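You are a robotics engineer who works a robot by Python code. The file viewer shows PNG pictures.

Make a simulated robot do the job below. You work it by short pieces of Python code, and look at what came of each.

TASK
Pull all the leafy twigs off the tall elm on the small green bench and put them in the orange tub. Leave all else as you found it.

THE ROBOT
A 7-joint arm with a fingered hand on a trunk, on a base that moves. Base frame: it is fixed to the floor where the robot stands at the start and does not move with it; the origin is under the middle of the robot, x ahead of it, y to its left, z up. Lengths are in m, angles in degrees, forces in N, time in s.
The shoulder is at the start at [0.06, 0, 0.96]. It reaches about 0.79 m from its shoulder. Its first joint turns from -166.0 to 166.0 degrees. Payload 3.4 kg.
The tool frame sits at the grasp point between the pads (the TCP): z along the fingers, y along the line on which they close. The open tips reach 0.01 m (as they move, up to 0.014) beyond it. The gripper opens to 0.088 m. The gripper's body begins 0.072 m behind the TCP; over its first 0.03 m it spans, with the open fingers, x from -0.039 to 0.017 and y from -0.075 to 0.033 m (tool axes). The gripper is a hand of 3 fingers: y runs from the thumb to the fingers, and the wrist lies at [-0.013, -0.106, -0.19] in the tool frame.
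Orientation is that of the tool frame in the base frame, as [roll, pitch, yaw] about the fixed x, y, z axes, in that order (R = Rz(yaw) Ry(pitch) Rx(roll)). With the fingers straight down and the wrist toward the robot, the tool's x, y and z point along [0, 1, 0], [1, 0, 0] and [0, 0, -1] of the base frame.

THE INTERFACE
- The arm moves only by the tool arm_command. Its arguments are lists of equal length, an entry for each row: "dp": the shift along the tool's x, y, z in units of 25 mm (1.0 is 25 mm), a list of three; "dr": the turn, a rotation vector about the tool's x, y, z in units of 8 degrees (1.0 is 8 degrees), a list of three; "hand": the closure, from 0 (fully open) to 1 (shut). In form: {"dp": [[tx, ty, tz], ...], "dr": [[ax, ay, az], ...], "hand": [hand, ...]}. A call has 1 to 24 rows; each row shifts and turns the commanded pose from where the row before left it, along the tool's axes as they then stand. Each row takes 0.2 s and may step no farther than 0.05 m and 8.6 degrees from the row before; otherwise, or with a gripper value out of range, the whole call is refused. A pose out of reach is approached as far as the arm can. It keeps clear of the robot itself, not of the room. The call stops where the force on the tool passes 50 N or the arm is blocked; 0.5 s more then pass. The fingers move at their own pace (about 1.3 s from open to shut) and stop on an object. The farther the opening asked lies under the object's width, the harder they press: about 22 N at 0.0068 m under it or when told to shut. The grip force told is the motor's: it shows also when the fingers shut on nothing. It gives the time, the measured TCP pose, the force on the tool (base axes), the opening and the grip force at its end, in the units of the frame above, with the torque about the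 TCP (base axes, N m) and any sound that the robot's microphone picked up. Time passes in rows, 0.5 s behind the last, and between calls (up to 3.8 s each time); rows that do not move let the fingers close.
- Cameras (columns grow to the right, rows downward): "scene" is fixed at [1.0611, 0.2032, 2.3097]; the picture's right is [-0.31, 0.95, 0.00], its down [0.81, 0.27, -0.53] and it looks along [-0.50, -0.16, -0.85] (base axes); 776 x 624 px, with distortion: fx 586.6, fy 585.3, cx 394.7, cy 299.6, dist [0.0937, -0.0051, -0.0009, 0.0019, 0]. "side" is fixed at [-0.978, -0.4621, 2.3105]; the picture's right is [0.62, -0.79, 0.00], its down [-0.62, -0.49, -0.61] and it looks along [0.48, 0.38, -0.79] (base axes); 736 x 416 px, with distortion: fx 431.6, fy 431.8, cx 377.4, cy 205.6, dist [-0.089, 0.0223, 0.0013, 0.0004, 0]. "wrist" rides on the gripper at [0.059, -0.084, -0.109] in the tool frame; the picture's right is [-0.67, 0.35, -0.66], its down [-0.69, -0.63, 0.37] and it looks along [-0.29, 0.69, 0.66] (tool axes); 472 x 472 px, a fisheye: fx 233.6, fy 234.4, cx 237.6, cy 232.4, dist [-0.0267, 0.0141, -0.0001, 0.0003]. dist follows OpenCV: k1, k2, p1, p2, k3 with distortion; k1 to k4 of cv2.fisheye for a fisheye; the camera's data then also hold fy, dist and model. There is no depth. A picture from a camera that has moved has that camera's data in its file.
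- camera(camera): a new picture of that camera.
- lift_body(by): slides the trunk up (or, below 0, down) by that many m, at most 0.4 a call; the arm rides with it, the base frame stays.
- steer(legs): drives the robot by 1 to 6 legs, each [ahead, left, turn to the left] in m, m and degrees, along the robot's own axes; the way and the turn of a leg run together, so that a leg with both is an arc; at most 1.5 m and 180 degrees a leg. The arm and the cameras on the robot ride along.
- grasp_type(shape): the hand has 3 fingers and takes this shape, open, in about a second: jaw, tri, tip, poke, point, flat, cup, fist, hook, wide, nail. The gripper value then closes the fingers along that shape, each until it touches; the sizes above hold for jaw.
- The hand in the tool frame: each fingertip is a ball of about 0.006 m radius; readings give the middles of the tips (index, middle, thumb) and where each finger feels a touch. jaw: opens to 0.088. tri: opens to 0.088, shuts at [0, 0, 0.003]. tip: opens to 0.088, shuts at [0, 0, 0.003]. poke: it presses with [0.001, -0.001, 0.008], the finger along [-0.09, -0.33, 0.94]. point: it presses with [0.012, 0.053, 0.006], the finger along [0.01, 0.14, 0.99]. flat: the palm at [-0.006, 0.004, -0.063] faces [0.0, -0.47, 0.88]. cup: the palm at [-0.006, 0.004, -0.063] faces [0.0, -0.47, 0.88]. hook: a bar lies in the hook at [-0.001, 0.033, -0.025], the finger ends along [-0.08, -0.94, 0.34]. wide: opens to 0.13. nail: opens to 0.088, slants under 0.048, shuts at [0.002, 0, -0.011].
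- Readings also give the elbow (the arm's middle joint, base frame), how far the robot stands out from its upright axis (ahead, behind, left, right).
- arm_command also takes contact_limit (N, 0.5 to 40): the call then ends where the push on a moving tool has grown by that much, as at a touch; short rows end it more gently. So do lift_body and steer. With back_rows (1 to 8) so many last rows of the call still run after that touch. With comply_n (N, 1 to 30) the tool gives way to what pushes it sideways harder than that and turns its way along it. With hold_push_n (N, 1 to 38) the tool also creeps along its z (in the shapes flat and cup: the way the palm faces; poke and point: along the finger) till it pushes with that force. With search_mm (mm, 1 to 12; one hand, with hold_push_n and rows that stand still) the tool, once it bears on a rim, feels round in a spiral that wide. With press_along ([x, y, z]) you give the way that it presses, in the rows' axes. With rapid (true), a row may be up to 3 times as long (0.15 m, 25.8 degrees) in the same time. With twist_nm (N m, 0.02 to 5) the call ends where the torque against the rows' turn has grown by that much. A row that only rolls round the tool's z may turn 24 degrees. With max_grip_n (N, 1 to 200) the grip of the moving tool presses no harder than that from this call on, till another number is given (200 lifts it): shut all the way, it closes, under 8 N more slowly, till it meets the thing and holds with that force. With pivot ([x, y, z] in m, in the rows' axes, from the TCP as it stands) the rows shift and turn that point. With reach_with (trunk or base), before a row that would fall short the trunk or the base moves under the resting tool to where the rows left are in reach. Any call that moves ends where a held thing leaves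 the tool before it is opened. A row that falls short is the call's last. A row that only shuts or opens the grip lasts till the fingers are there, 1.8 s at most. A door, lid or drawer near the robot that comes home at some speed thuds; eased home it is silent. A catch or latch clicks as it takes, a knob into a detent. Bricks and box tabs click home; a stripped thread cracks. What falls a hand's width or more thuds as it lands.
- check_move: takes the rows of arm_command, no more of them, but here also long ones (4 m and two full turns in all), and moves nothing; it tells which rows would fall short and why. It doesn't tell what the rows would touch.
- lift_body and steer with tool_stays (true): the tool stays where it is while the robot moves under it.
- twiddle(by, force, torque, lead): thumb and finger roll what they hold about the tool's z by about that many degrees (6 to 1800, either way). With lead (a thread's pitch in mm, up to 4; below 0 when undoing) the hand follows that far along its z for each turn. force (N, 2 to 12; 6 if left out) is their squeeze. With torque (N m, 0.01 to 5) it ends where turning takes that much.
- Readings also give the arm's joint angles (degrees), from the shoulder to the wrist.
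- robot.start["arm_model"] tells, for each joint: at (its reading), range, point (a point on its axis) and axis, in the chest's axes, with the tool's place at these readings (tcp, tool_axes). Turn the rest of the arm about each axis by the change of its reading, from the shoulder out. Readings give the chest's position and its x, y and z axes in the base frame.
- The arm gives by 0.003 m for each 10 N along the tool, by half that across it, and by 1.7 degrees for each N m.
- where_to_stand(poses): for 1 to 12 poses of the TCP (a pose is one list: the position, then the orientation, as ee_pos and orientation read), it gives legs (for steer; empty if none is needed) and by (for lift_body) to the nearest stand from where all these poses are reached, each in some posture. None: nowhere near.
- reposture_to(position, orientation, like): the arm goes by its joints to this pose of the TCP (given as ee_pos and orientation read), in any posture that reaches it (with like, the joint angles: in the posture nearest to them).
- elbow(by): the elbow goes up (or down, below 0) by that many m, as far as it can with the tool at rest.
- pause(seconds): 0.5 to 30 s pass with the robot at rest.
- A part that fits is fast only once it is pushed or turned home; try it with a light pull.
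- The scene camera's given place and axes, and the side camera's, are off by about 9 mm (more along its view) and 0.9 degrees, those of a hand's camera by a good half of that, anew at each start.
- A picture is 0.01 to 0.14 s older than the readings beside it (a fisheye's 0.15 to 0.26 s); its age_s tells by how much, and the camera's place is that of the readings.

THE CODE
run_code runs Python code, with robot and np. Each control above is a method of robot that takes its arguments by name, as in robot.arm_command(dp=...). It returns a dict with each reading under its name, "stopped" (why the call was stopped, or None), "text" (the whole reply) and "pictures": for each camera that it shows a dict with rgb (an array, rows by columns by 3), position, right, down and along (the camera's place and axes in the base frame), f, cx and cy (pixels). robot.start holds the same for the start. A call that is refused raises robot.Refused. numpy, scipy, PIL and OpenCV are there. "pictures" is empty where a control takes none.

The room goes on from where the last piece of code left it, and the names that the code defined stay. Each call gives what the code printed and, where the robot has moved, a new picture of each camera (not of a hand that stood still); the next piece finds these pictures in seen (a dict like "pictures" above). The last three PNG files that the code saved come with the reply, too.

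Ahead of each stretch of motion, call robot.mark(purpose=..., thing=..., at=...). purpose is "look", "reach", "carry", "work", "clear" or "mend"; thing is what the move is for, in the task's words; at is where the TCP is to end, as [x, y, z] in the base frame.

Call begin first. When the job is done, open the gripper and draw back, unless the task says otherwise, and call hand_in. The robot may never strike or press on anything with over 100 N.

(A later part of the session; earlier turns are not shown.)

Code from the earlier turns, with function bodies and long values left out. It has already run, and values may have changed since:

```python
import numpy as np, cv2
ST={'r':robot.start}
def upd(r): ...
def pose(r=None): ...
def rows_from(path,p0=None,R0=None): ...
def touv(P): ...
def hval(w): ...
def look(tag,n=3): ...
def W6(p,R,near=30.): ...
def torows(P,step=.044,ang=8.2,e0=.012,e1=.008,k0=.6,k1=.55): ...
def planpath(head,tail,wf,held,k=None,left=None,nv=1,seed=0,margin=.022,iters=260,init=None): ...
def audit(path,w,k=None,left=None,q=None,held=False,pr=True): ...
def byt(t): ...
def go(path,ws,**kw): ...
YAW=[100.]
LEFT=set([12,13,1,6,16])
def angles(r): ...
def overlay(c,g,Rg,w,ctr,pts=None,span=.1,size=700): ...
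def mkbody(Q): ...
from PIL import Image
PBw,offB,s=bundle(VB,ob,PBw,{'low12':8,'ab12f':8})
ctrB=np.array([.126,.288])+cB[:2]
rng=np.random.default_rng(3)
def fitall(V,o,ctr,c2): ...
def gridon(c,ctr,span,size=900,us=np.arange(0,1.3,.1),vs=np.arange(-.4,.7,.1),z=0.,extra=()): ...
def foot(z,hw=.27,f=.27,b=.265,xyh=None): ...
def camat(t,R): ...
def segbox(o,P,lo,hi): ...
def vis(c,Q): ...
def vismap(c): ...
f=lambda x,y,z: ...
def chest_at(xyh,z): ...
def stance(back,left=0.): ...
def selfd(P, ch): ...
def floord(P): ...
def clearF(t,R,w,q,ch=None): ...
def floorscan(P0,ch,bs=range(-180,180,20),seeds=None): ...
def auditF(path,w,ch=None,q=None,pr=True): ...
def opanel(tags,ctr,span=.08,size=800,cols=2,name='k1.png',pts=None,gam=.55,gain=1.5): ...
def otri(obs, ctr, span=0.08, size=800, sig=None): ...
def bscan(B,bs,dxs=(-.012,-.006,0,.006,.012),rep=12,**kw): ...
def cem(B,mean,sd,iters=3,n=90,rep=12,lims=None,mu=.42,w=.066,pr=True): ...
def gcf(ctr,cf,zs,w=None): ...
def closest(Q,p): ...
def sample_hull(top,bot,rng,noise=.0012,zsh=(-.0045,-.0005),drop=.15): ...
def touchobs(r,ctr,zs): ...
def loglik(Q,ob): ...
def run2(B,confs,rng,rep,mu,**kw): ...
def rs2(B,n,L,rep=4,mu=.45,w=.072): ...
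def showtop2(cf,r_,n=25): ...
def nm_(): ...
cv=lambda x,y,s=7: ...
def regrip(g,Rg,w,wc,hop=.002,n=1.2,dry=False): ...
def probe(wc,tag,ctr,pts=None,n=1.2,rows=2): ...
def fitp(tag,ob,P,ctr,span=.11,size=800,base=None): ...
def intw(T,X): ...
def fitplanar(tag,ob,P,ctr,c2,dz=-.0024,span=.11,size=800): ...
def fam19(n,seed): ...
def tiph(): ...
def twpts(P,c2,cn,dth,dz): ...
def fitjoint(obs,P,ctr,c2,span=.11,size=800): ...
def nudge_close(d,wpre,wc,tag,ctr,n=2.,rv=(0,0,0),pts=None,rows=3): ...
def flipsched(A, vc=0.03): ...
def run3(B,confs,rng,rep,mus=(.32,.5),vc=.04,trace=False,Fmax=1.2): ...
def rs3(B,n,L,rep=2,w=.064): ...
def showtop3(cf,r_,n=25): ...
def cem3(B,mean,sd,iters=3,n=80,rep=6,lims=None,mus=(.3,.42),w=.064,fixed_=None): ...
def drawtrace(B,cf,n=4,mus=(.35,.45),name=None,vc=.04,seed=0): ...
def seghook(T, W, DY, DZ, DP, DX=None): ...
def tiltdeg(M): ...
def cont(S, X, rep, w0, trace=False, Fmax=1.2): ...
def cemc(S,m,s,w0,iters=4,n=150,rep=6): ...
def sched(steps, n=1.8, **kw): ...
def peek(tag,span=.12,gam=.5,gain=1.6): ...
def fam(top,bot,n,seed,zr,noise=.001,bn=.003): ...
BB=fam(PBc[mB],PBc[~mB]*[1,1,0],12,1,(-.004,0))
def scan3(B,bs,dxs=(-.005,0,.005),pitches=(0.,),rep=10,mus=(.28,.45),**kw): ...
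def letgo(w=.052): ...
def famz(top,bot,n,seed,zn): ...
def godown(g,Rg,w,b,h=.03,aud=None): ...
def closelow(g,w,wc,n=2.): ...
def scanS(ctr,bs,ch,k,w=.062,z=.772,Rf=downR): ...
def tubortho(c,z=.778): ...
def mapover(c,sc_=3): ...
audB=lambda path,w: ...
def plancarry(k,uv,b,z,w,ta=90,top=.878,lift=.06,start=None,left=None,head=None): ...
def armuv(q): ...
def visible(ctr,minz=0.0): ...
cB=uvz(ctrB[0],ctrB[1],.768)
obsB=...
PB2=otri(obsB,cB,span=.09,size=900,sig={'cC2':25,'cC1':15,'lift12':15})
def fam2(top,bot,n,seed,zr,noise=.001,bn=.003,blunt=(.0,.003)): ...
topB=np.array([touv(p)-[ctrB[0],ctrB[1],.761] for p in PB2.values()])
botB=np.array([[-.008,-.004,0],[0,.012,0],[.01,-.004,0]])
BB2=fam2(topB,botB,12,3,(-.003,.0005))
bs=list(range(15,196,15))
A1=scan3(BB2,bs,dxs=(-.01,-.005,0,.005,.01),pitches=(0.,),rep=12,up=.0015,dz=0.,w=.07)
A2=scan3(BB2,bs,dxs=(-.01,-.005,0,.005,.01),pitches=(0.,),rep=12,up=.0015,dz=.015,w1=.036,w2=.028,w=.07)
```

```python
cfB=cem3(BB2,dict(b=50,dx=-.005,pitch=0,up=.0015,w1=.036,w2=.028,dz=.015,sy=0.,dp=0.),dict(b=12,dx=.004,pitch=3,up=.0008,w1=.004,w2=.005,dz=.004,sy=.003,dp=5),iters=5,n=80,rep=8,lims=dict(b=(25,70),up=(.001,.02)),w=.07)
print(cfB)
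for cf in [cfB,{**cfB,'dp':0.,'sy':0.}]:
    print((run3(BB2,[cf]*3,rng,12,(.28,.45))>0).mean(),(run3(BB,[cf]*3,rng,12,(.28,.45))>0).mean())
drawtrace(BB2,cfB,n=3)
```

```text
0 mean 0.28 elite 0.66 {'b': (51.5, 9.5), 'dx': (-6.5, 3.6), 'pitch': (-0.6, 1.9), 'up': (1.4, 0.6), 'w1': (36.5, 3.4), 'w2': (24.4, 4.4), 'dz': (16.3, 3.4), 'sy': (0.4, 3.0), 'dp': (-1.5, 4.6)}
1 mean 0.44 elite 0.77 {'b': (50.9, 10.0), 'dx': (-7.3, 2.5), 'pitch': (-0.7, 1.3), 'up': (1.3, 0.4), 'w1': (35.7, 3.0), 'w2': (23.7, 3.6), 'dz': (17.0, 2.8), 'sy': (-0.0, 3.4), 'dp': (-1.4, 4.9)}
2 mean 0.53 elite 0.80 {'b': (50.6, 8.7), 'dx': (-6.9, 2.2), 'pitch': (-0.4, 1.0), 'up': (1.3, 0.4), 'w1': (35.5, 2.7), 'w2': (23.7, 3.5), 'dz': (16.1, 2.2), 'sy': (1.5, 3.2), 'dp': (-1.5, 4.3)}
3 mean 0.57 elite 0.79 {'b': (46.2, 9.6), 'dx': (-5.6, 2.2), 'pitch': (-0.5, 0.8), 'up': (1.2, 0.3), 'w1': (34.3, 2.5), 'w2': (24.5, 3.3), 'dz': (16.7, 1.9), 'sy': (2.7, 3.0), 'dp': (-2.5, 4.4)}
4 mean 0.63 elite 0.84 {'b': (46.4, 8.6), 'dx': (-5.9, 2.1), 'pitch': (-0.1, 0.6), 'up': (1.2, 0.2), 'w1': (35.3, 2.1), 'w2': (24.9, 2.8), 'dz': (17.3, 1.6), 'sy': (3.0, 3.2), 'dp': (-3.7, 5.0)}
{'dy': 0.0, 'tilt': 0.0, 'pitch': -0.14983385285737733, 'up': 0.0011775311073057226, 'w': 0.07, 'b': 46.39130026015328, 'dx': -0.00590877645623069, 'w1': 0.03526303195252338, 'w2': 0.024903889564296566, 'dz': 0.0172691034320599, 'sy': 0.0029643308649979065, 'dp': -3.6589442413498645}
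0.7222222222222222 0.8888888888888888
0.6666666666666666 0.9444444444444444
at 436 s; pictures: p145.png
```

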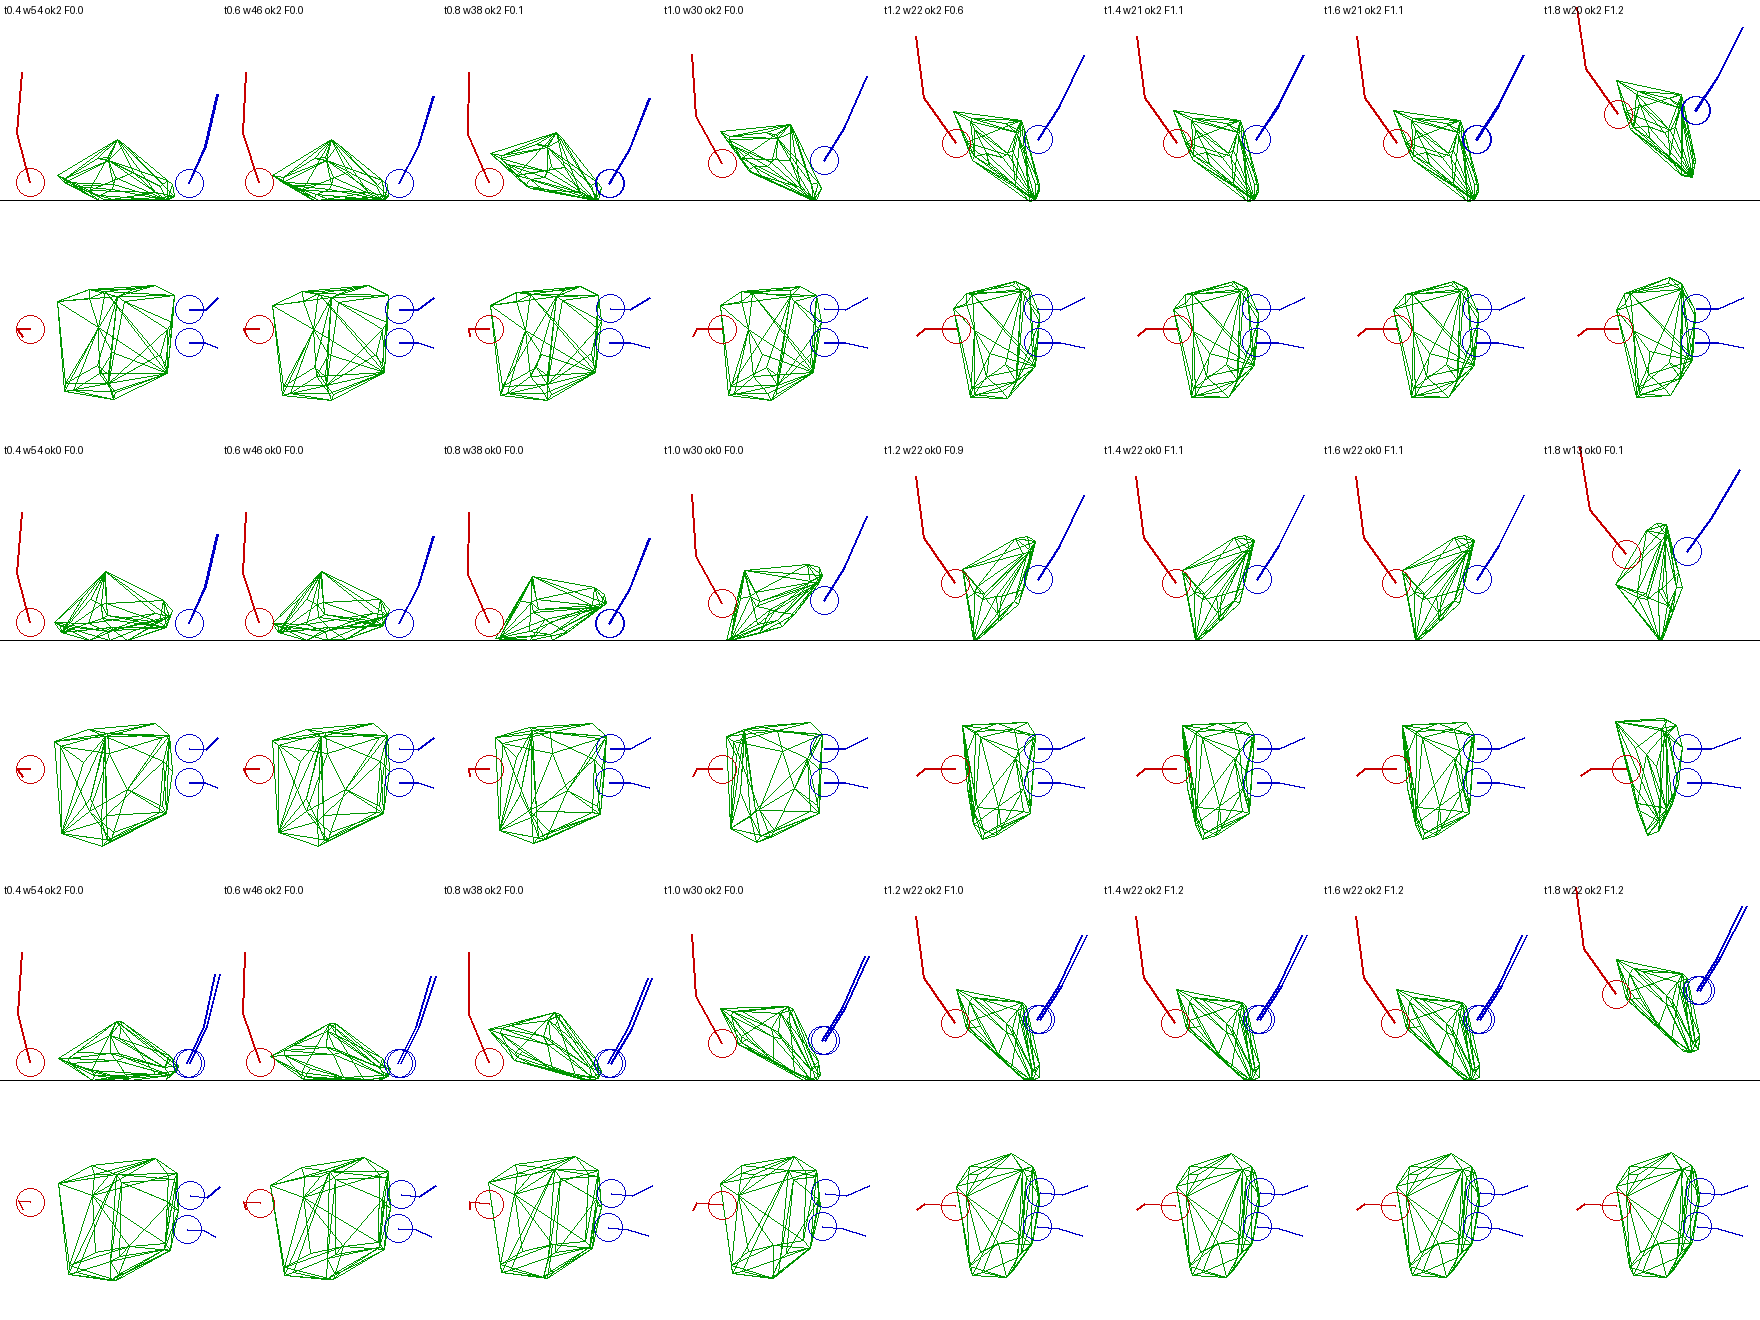

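```python
def reachplan(g,Rg,b,w,k,h=.04,out=.075,top=.095,margin=.018,nv=1):
    t,R=pose(); w0=W6(t,R,YAW[0]); wg=W6(g,Rg,32.9-b); wn=ST['r']['grip_width']
    P,c=planpath([w0,w0+np.r_[0,0,out,0,0,0]],[wg+np.r_[0,0,top,0,0,0],wg+np.r_[0,0,h,0,0,0]],lambda s:wn+(w-wn)*s,False,k=k,margin=margin,iters=150,nv=nv)
    path=torows(P,step=.04,e0=.014,e1=.008); ws=[w]*len(path); o=audit(path,ws,k); print(np.round([touv(p) for p,_ in path],3)); print(o[0].T.round(3))
    dp,dr=rows_from(path); cm=robot.check_move(dp=dp,dr=dr,hand=[hval(x) for x in ws]); print(cm['text'][:80])
    return path,ws,wg,o,'every row' in cm['text']
cfB_=dict(b=48,dx=-.0055,dy=0.,pitch=0.,tilt=0.,up=.0012,w=.068)
gB,RB=gcf(ctrB,cfB_,.761); print(touv(gB),LEFT)
path,ws,wg,o,ok=reachplan(gB,RB,48,.068,13,h=.042)
```

```text
[0.1321 0.2793 0.7718] {6, 13, 16}
rows 10 clear wood/leaf/room [0.016 0.05  0.013] at [8 9 0] ikerr 0.0002 jump 7 margin 27 [-77.  46. -85. 120.  34.  32.  28.]
[[0.093 0.454 0.817]
 [0.094 0.452 0.848]
 [0.1   0.426 0.872]
 [0.107 0.392 0.872]
 [0.114 0.359 0.87 ]
 [0.122 0.325 0.869]
 [0.129 0.293 0.861]
 [0.132 0.28  0.839]
 [0.132 0.279 0.823]
 [0.132 0.279 0.814]]
[[0.1   0.1   0.1   0.1   0.098 0.069 0.04  0.02  0.016 0.017]
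 [0.1   0.1   0.1   0.1   0.1   0.1   0.068 0.053 0.052 0.05 ]
 [0.013 0.023 0.022 0.021 0.029 0.04  0.044 0.027 0.025 0.023]]
every row is in reach
fingertips at the last pose, as now bent (base frame): [[0
at 436 s; pictures: scene, wrist, side
```

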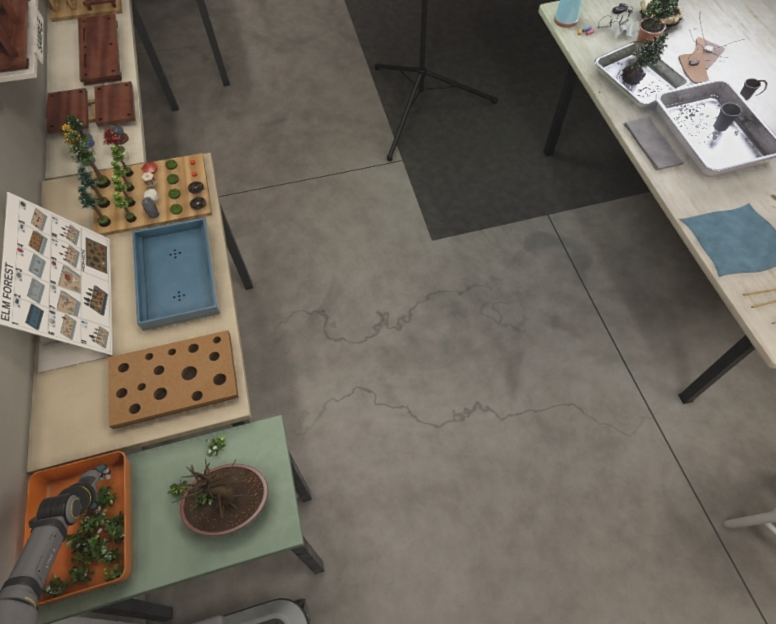

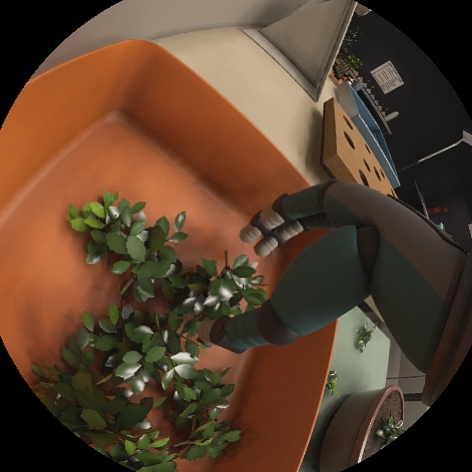

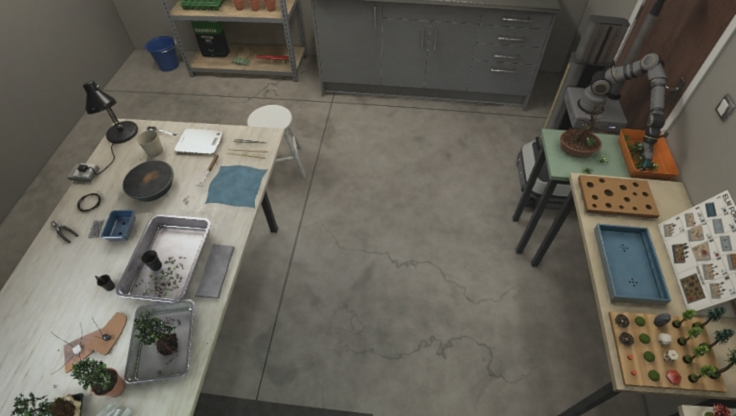

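```python
robot.mark(purpose='mend',thing='fallen leafy twig',at=gB.tolist())
r=go(path,ws,max_grip_n=20); YAW[0]=wg[3]
c=look('cB1',3)
im,v=overlay(c,gB,RB,.068,cB,list(PB2.values()),span=.11,size=800); Image.fromarray(im).save(nm_())
opanel(['ab12f','cB1'],cB,span=.09,size=900,cols=2,name=nm_(),pts=PB2,gam=.7,gain=1.25)
```

```text
go: t 437.9 None err mm [-1.1 -2.8 -2.4] deg 0.2 w 0.0685 grip 0.0 q [-77.  47. -84. 120.  35.  31.  28.] [] {}
at 438 s; pictures: scene, wrist, side, p146.png, p147.png
```

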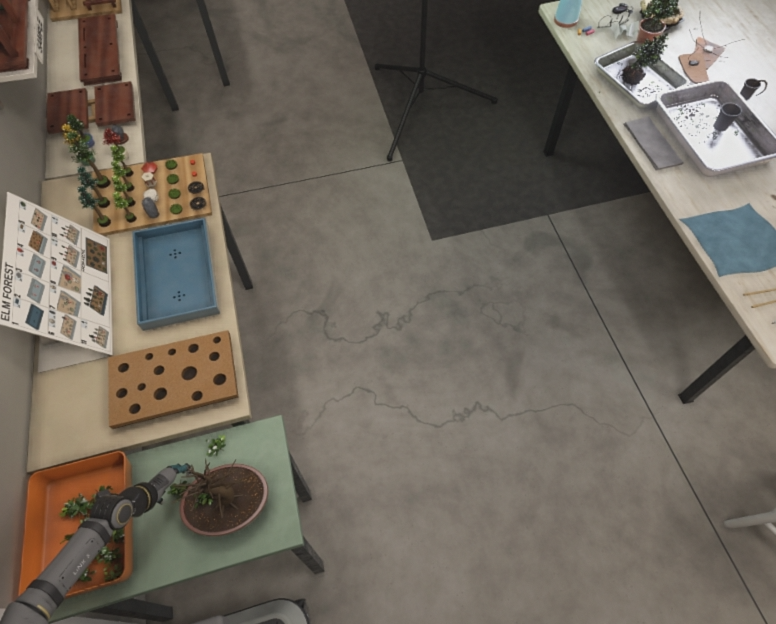

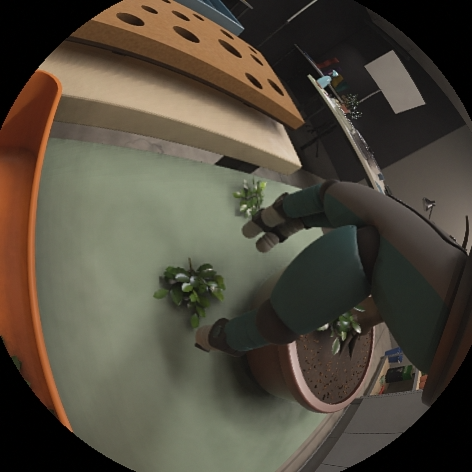

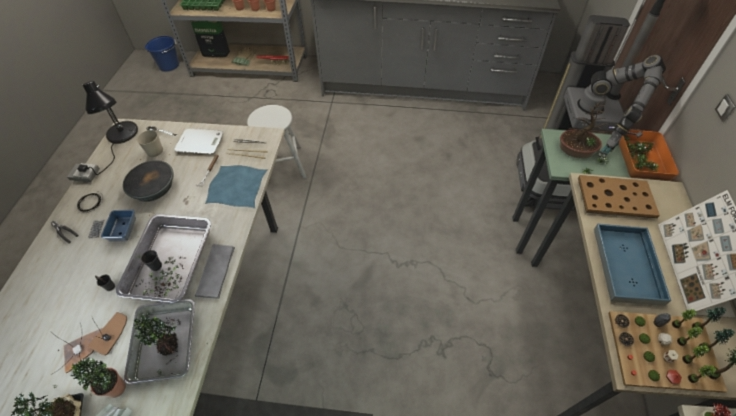

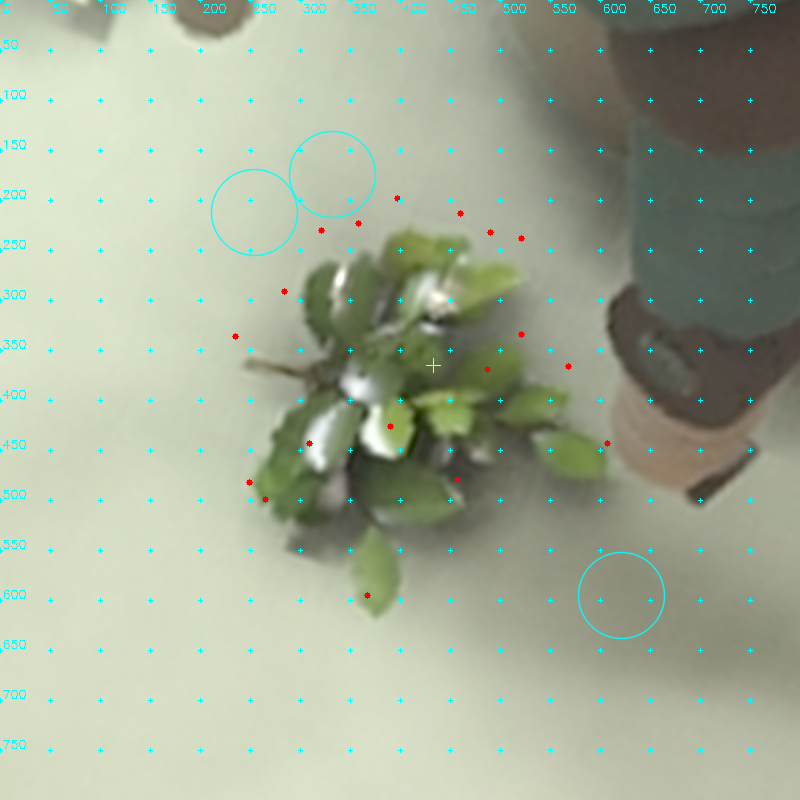

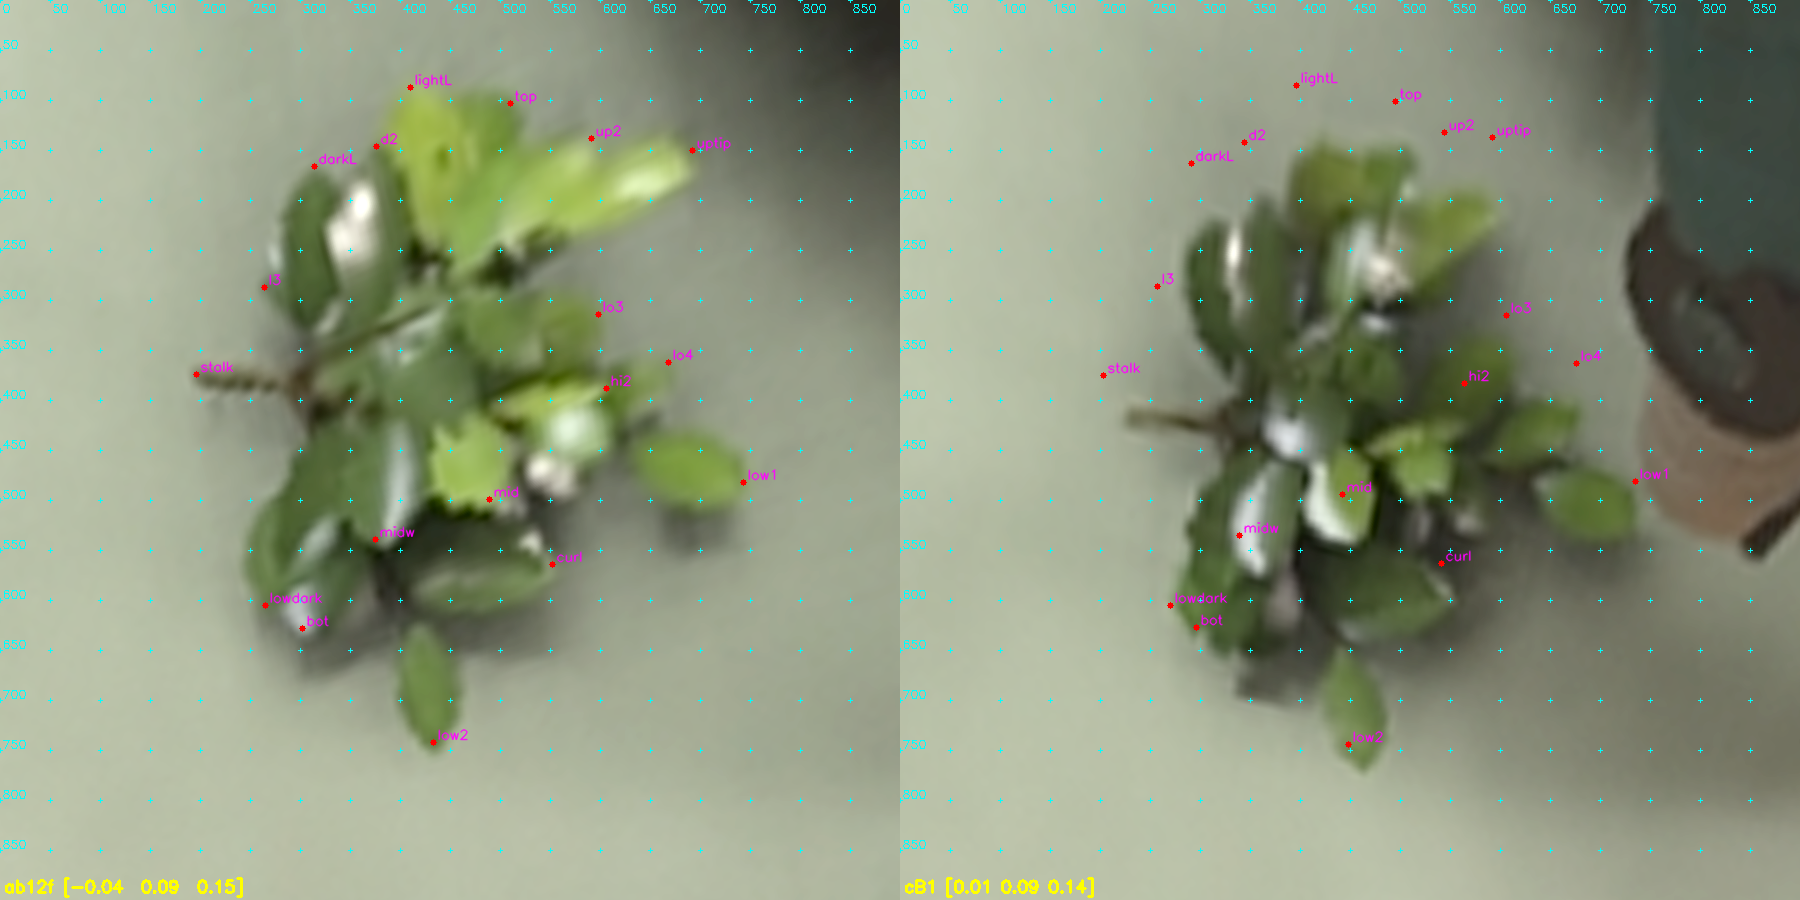

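```python
c=look('cB2',3); print(touv(np.array(byt('cB1')['position'])),touv(np.array(c['position'])),c.get('age_s'))
opanel(['cB1','cB2'],cB,span=.09,size=900,cols=2,name=nm_(),pts=PB2,gam=.7,gain=1.25)
```

```text
[0.1406 0.3755 0.9115] [0.1406 0.3755 0.9115] 0.243
at 438 s; pictures: p148.png
```

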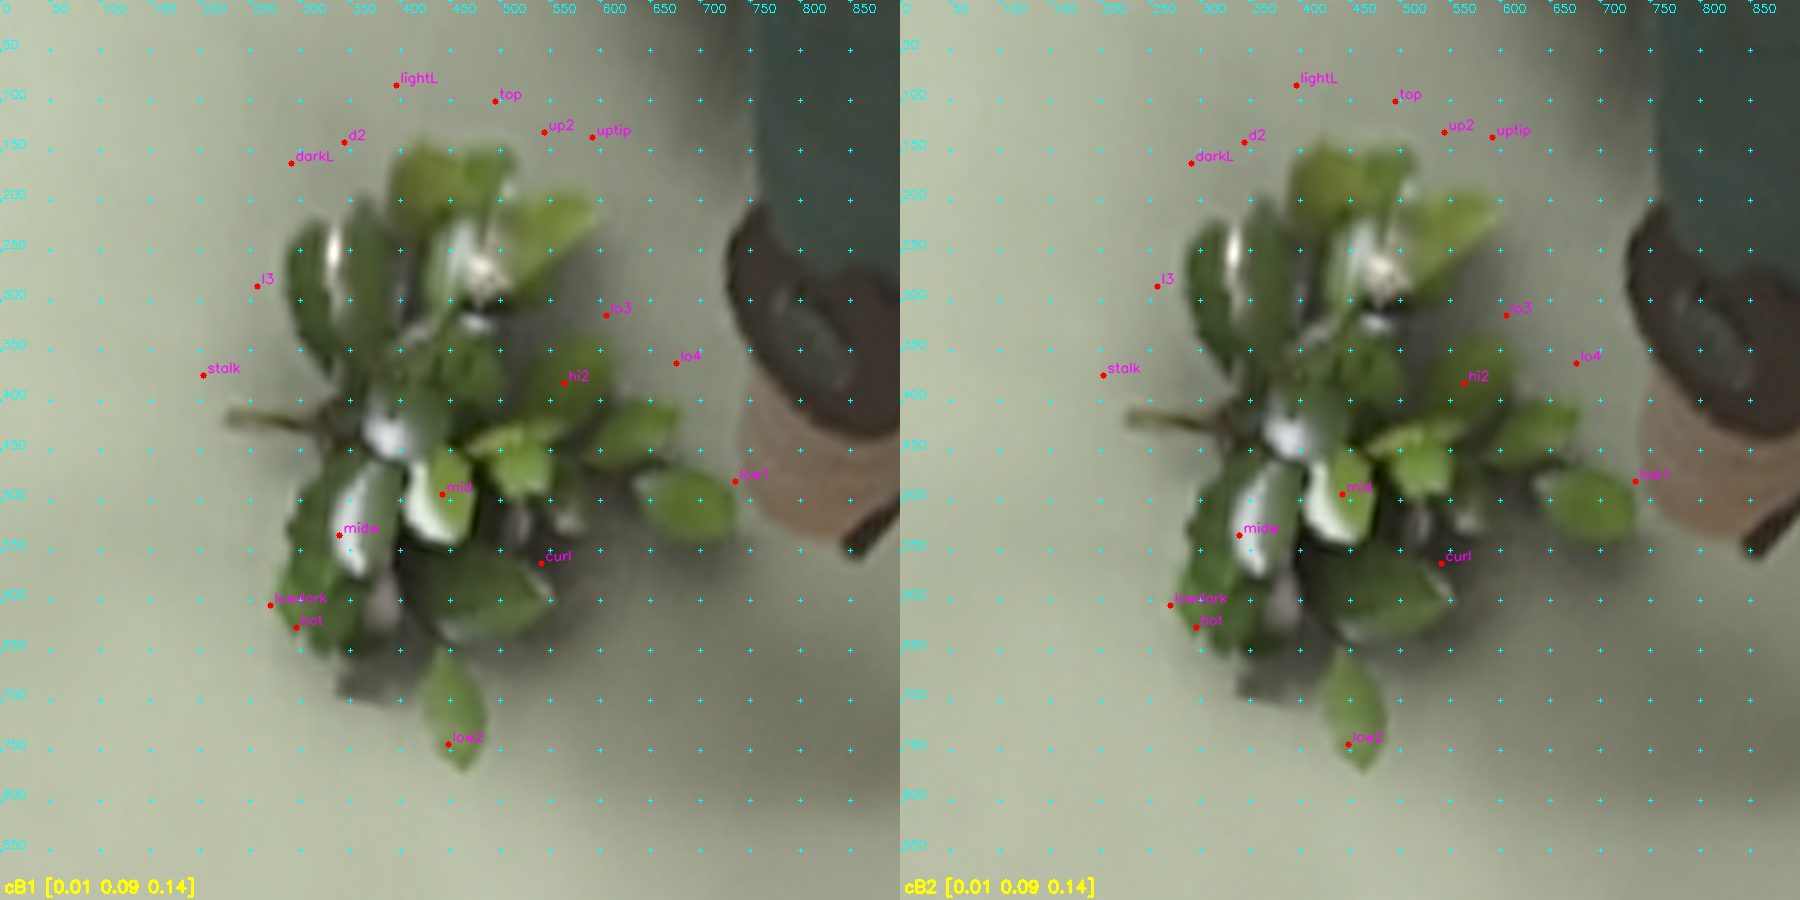

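```python
audB=lambda path,w: audit(path,w,13,left=[6,16])
r=godown(gB,RB,.068,48,h=.045,aud=audB)
if r and not r['stopped']:
    c=look('cB3',2)
    im,v=overlay(c,*pose(),r['grip_width'],cB,list(PB2.values()),span=.11,size=800); Image.fromarray(im).save(nm_())
```

```text
rows 4 clear wood/leaf/room [0.018 0.042 0.002] at [0 3 3] ikerr 0.0001 jump 2 margin 25 [-73.  48. -77. 122.  38.  25.  27.]
go: t 440.0 None err mm [ 1.4 -0.2 -0.4] deg 0.5 w 0.0685 grip 0.1 q [-73.  48. -77. 122.  37.  26.  28.] [] {}
tips [770.1 769.6 770.3] None
at 440 s; pictures: scene, wrist, side, p149.png
```

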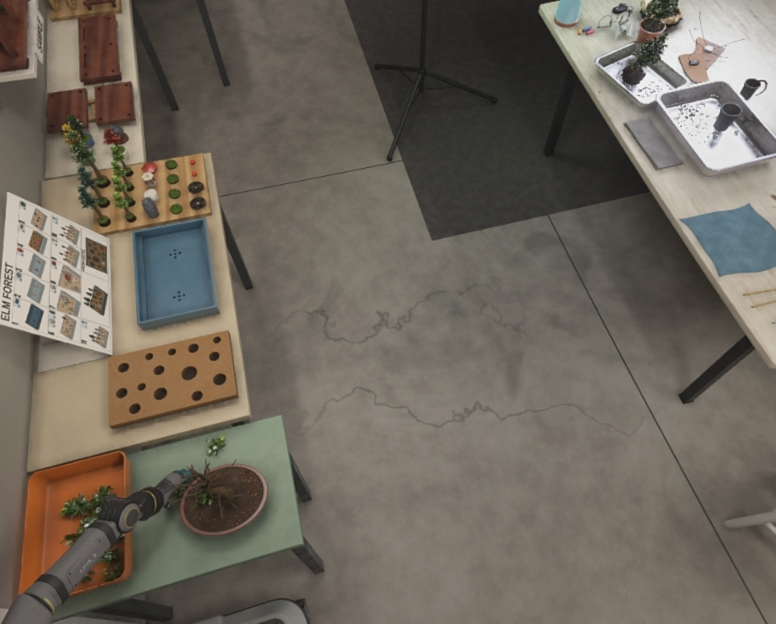

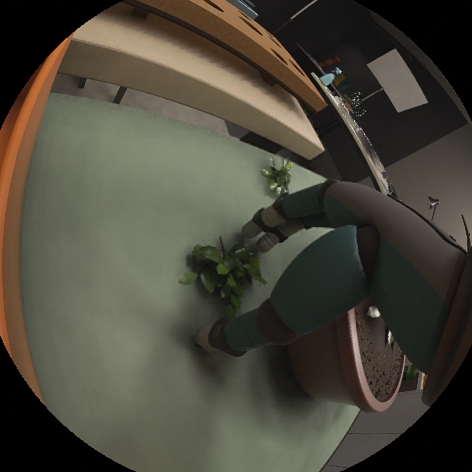

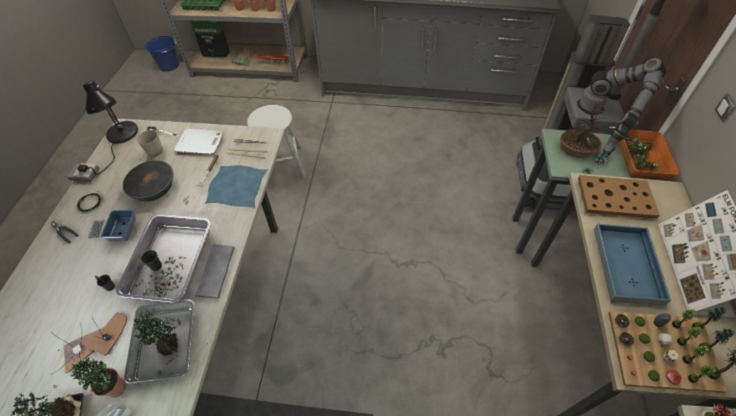

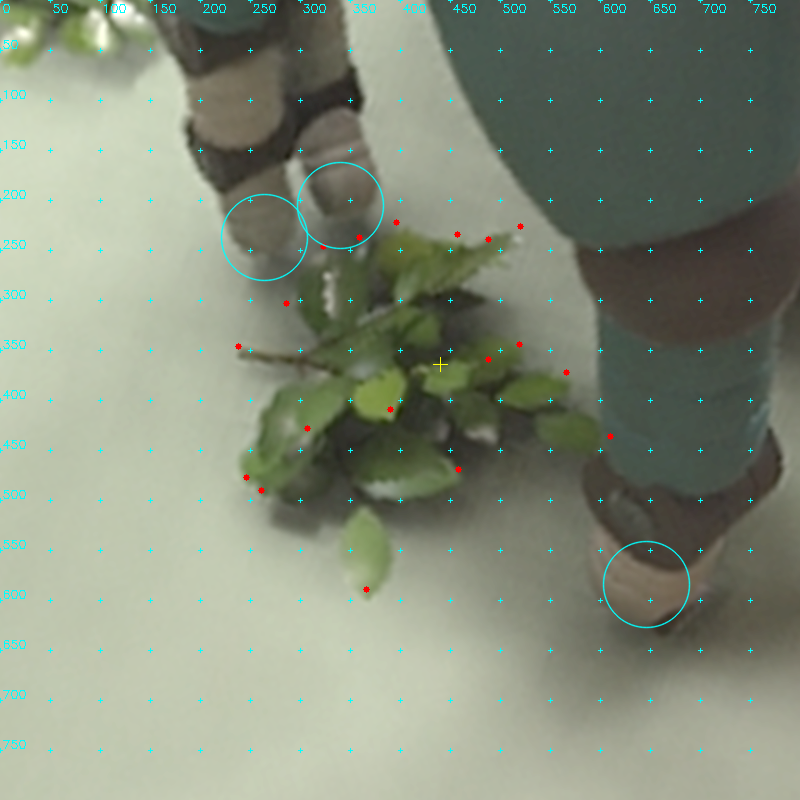

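```python
t,R=pose(); g=t.copy(); g[:2]=gB[:2]; g[2]-=.0017; g+=np.r_[R[:2,1],0]*.002
r=closelow(g,.068,.036,2.)
c=look('cB4',2)
im,v=overlay(c,*pose(),r['grip_width'],cB,list(PB2.values()),span=.11,size=800); Image.fromarray(im).save(nm_())
```

```text
w 0.0474 grip 2.4 F [-0.18, -0.22, 0.11] z 0.7724
   index {'p': [4.1, 23.9, 4.0], 'lat': -20, 'down': 11}
   middle {'p': [-8.9, 23.0, 4.0], 'lat': 0, 'down': 5}
   thumb {'p': [-0.2, -26.4, 5.7], 'lat': -1, 'down': 29}
[[0.0056, 0.028, 0.0032], [-0.009, 0.0294, 0.0034], [0.0, -0.0322, 0.0024]] 442.3 None tips [769.  768.8 770.2]
at 442 s; pictures: scene, wrist, side, p150.png
```

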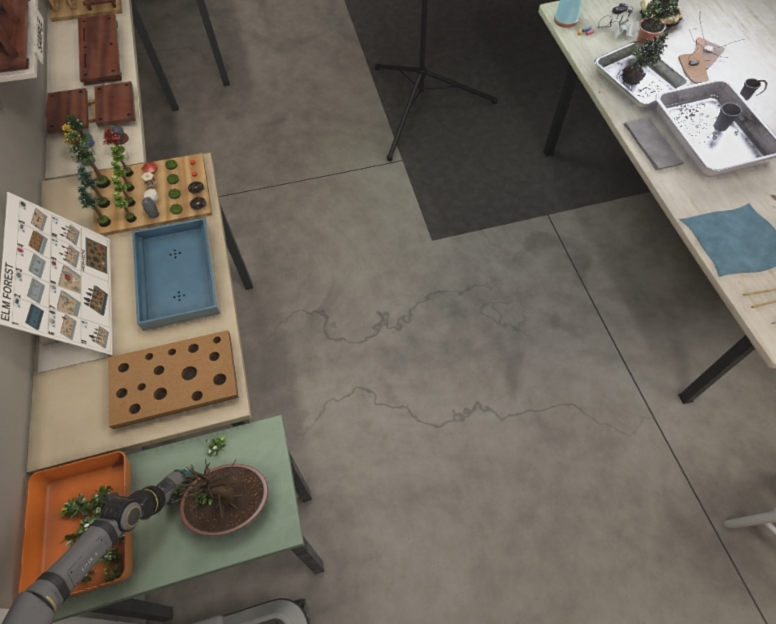

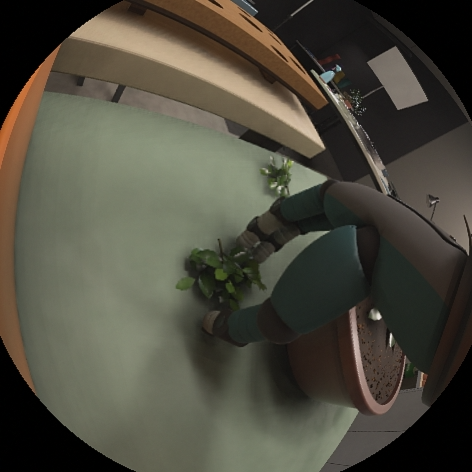

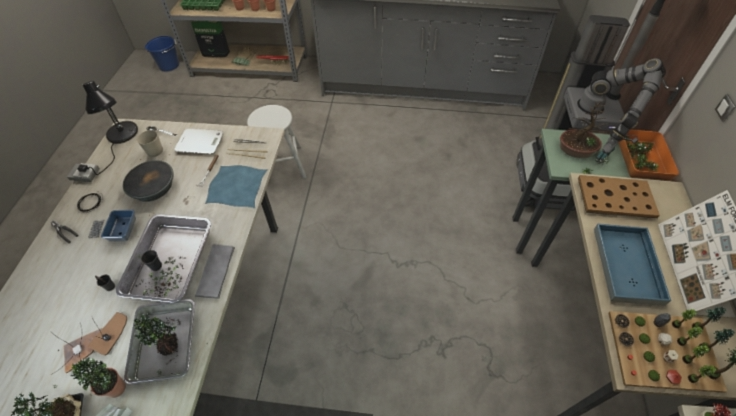

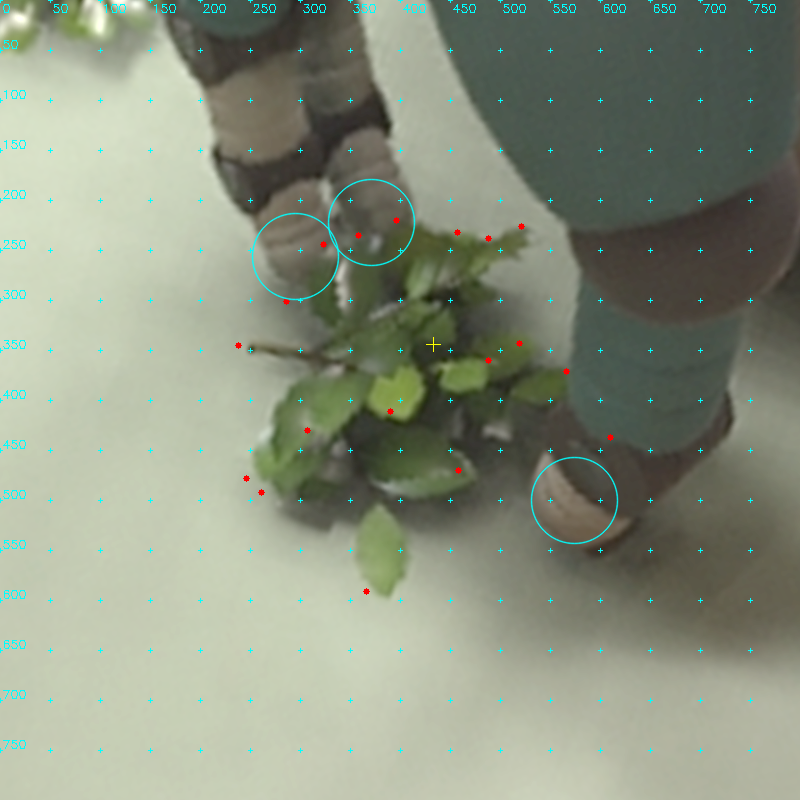

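```python
t,R=pose(); d=np.r_[0,0,-.0013]@R/.025
r=upd(robot.arm_command(dp=[d.tolist(),[0,0,0],[0,0,0],[0,0,0]],dr=[[-1.5/8,0,0],[0,0,0],[0,0,0],[0,0,0]],hand=[hval(.052),hval(.052),hval(.043),hval(.036)],max_grip_n=2.))
angles(r); print(r['fingertips'],r['t'],tiph())
c=look('cB5',2)
im,v=overlay(c,*pose(),r['grip_width'],cB,list(PB2.values()),span=.11,size=800); Image.fromarray(im).save(nm_())
```

```text
w 0.0478 grip 2.0 F [0.02, -0.24, 0.4] z 0.7716
   index {'p': [3.7, 23.2, 4.2], 'lat': -21, 'down': 11}
   middle {'p': [-9.1, 23.6, 4.6], 'lat': 0, 'down': 11}
   thumb {'p': [-0.6, -27.1, 4.8], 'lat': -6, 'down': 25}
[[0.0056, 0.028, 0.0032], [-0.009, 0.0294, 0.0034], [0.0, -0.0322, 0.0024]] 443.6 [769.  768.8 768.5]
at 444 s; pictures: scene, wrist, side, p151.png
```

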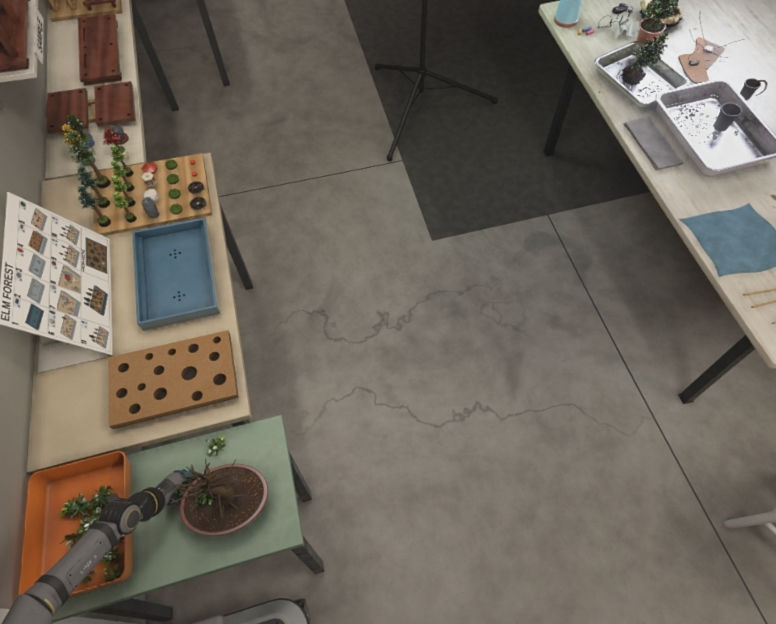

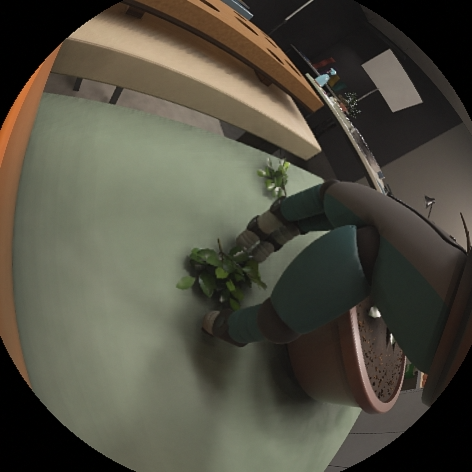

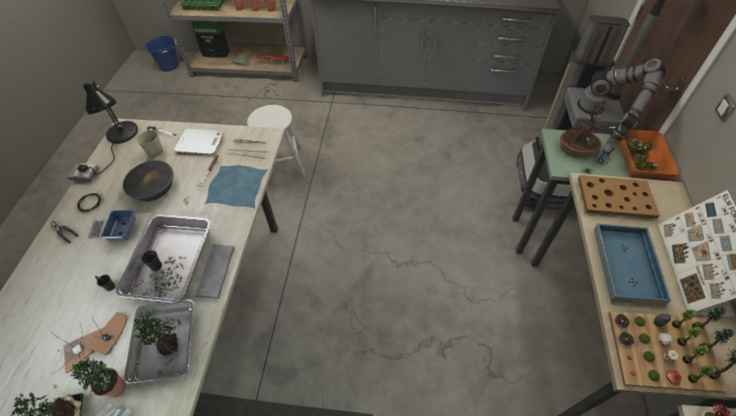

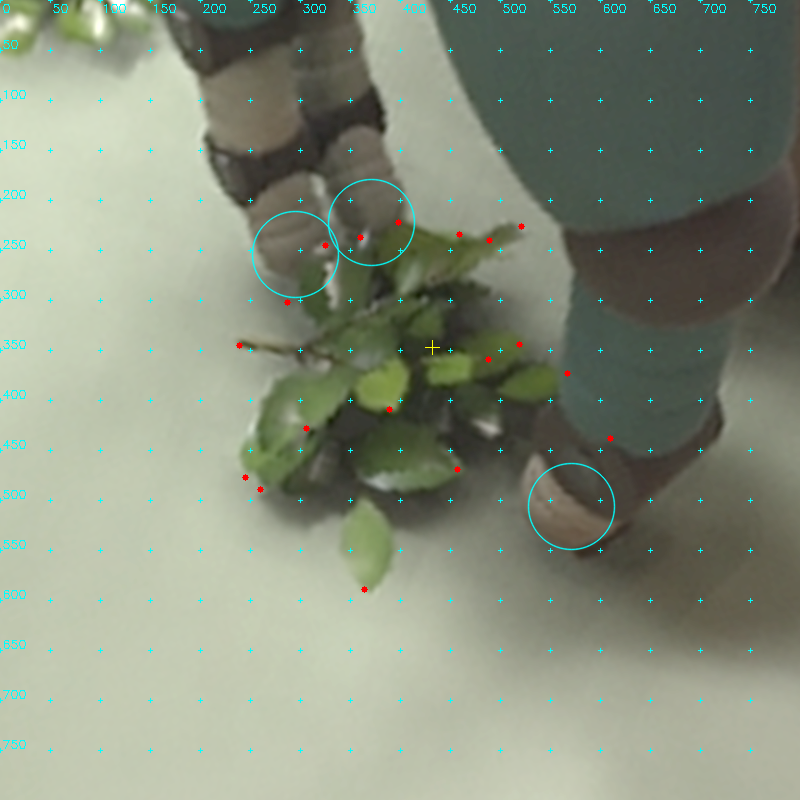

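```python
t,R=pose(); d=(np.r_[0,0,-.0009]@R+np.r_[-.004,0,0])/.025
r=upd(robot.arm_command(dp=[[0,0,0],d.tolist(),[0,0,0],[0,0,0],[0,0,0]],dr=[[0,0,0],[.6/8,0,0],[0,0,0],[0,0,0],[0,0,0]],hand=[hval(.053),hval(.053),hval(.053),hval(.043),hval(.036)],max_grip_n=2.))
angles(r); print(r['fingertips'],r['t'],tiph())
c=look('cB6',2)
im,v=overlay(c,*pose(),r['grip_width'],cB,list(PB2.values()),span=.11,size=800); Image.fromarray(im).save(nm_())
```

```text
w 0.0492 grip 2.3 F [0.14, -0.31, 1.61] z 0.7704
   index {'p': [5.1, 23.4, 4.1], 'lat': -6, 'down': 11}
   middle {'p': [-9.1, 24.4, 2.9], 'lat': 4, 'down': -16}
   thumb {'p': [2.5, -33.7, 8.7], 'lat': 66, 'down': 85}
[[0.0056, 0.028, 0.0032], [-0.0095, 0.0291, 0.0043], [0.0016, -0.0333, 0.0032]] 445.8 [767.6 766.6 766.7]
at 446 s; pictures: scene, wrist, side, p152.png
```

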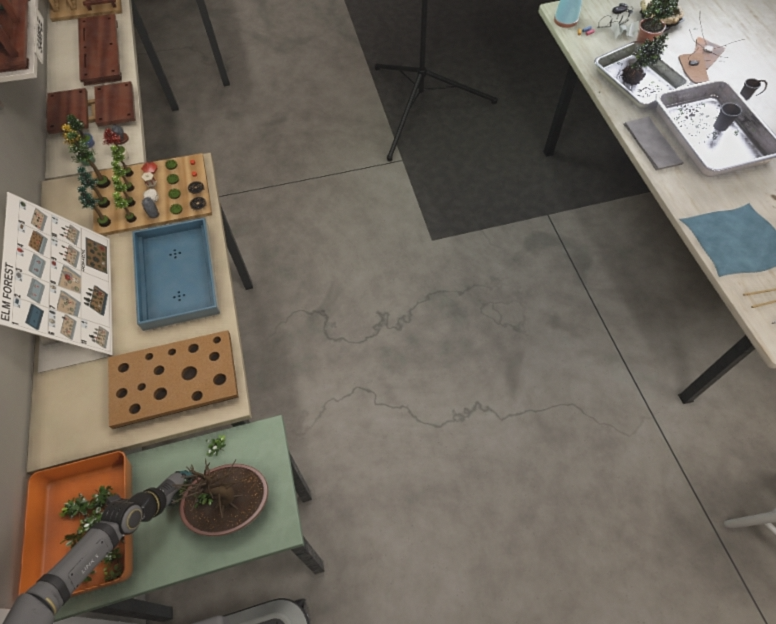

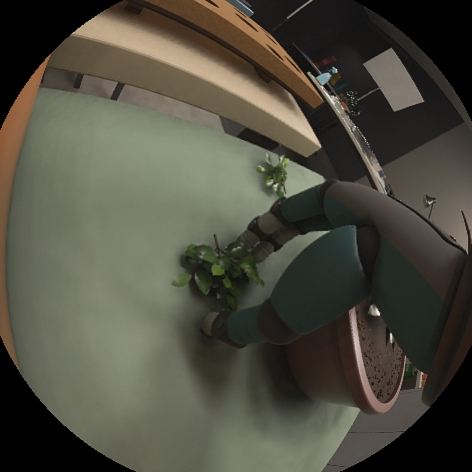

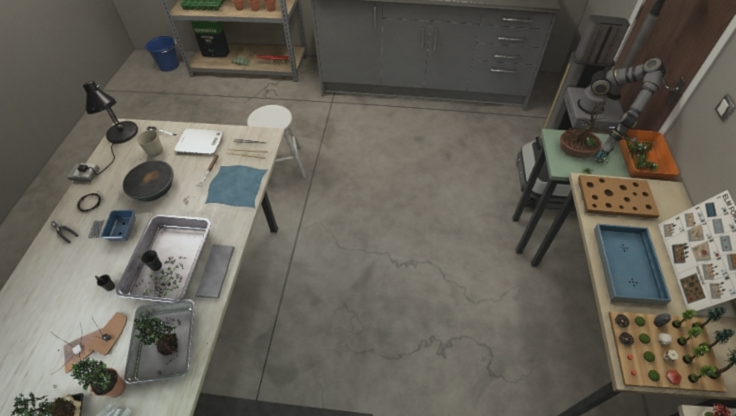

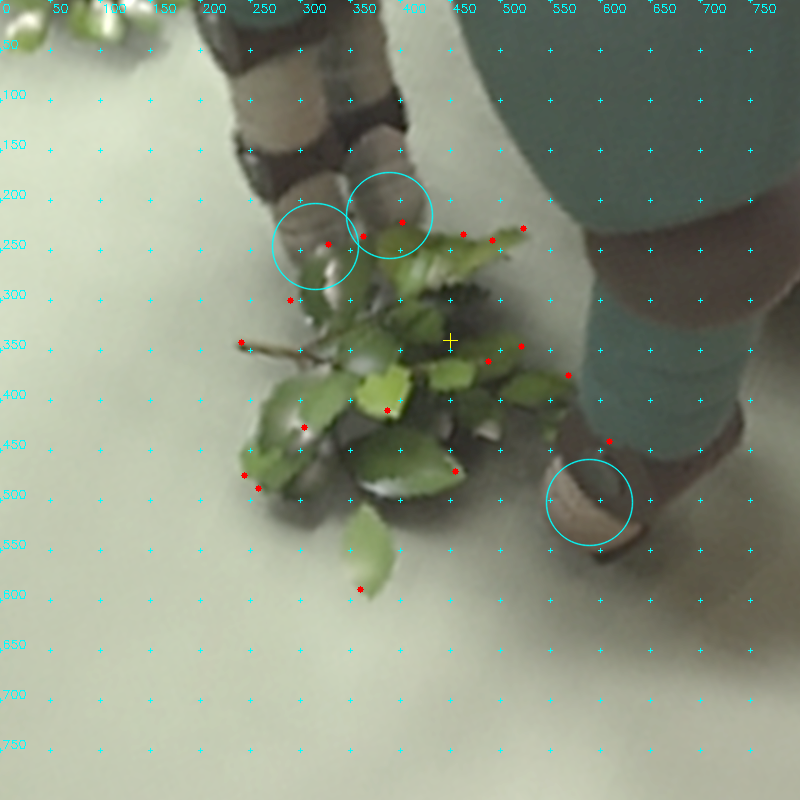

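```python
r=sched([(0,0,.0008,.036),(0,0,.0016,.036),(0,0,.002,.036)],n=2.)
```

```text
w 0.0473 grip 1.9 F None z 0.7734
   index {'p': [4.3, 23.3, 4.9], 'lat': -9, 'down': 19}
   middle {'p': [-8.9, 23.3, 3.5], 'lat': 2, 'down': -8}
   thumb {'p': [-0.1, -26.8, 5.3], 'lat': -10, 'down': 22}
[[0.005, 0.0277, 0.0033], [-0.0091, 0.0285, 0.0043], [0.001, -0.0326, 0.0029]] 447.0 None tips [770.6 769.6 769.9]
at 447 s; pictures: scene, wrist, side
```

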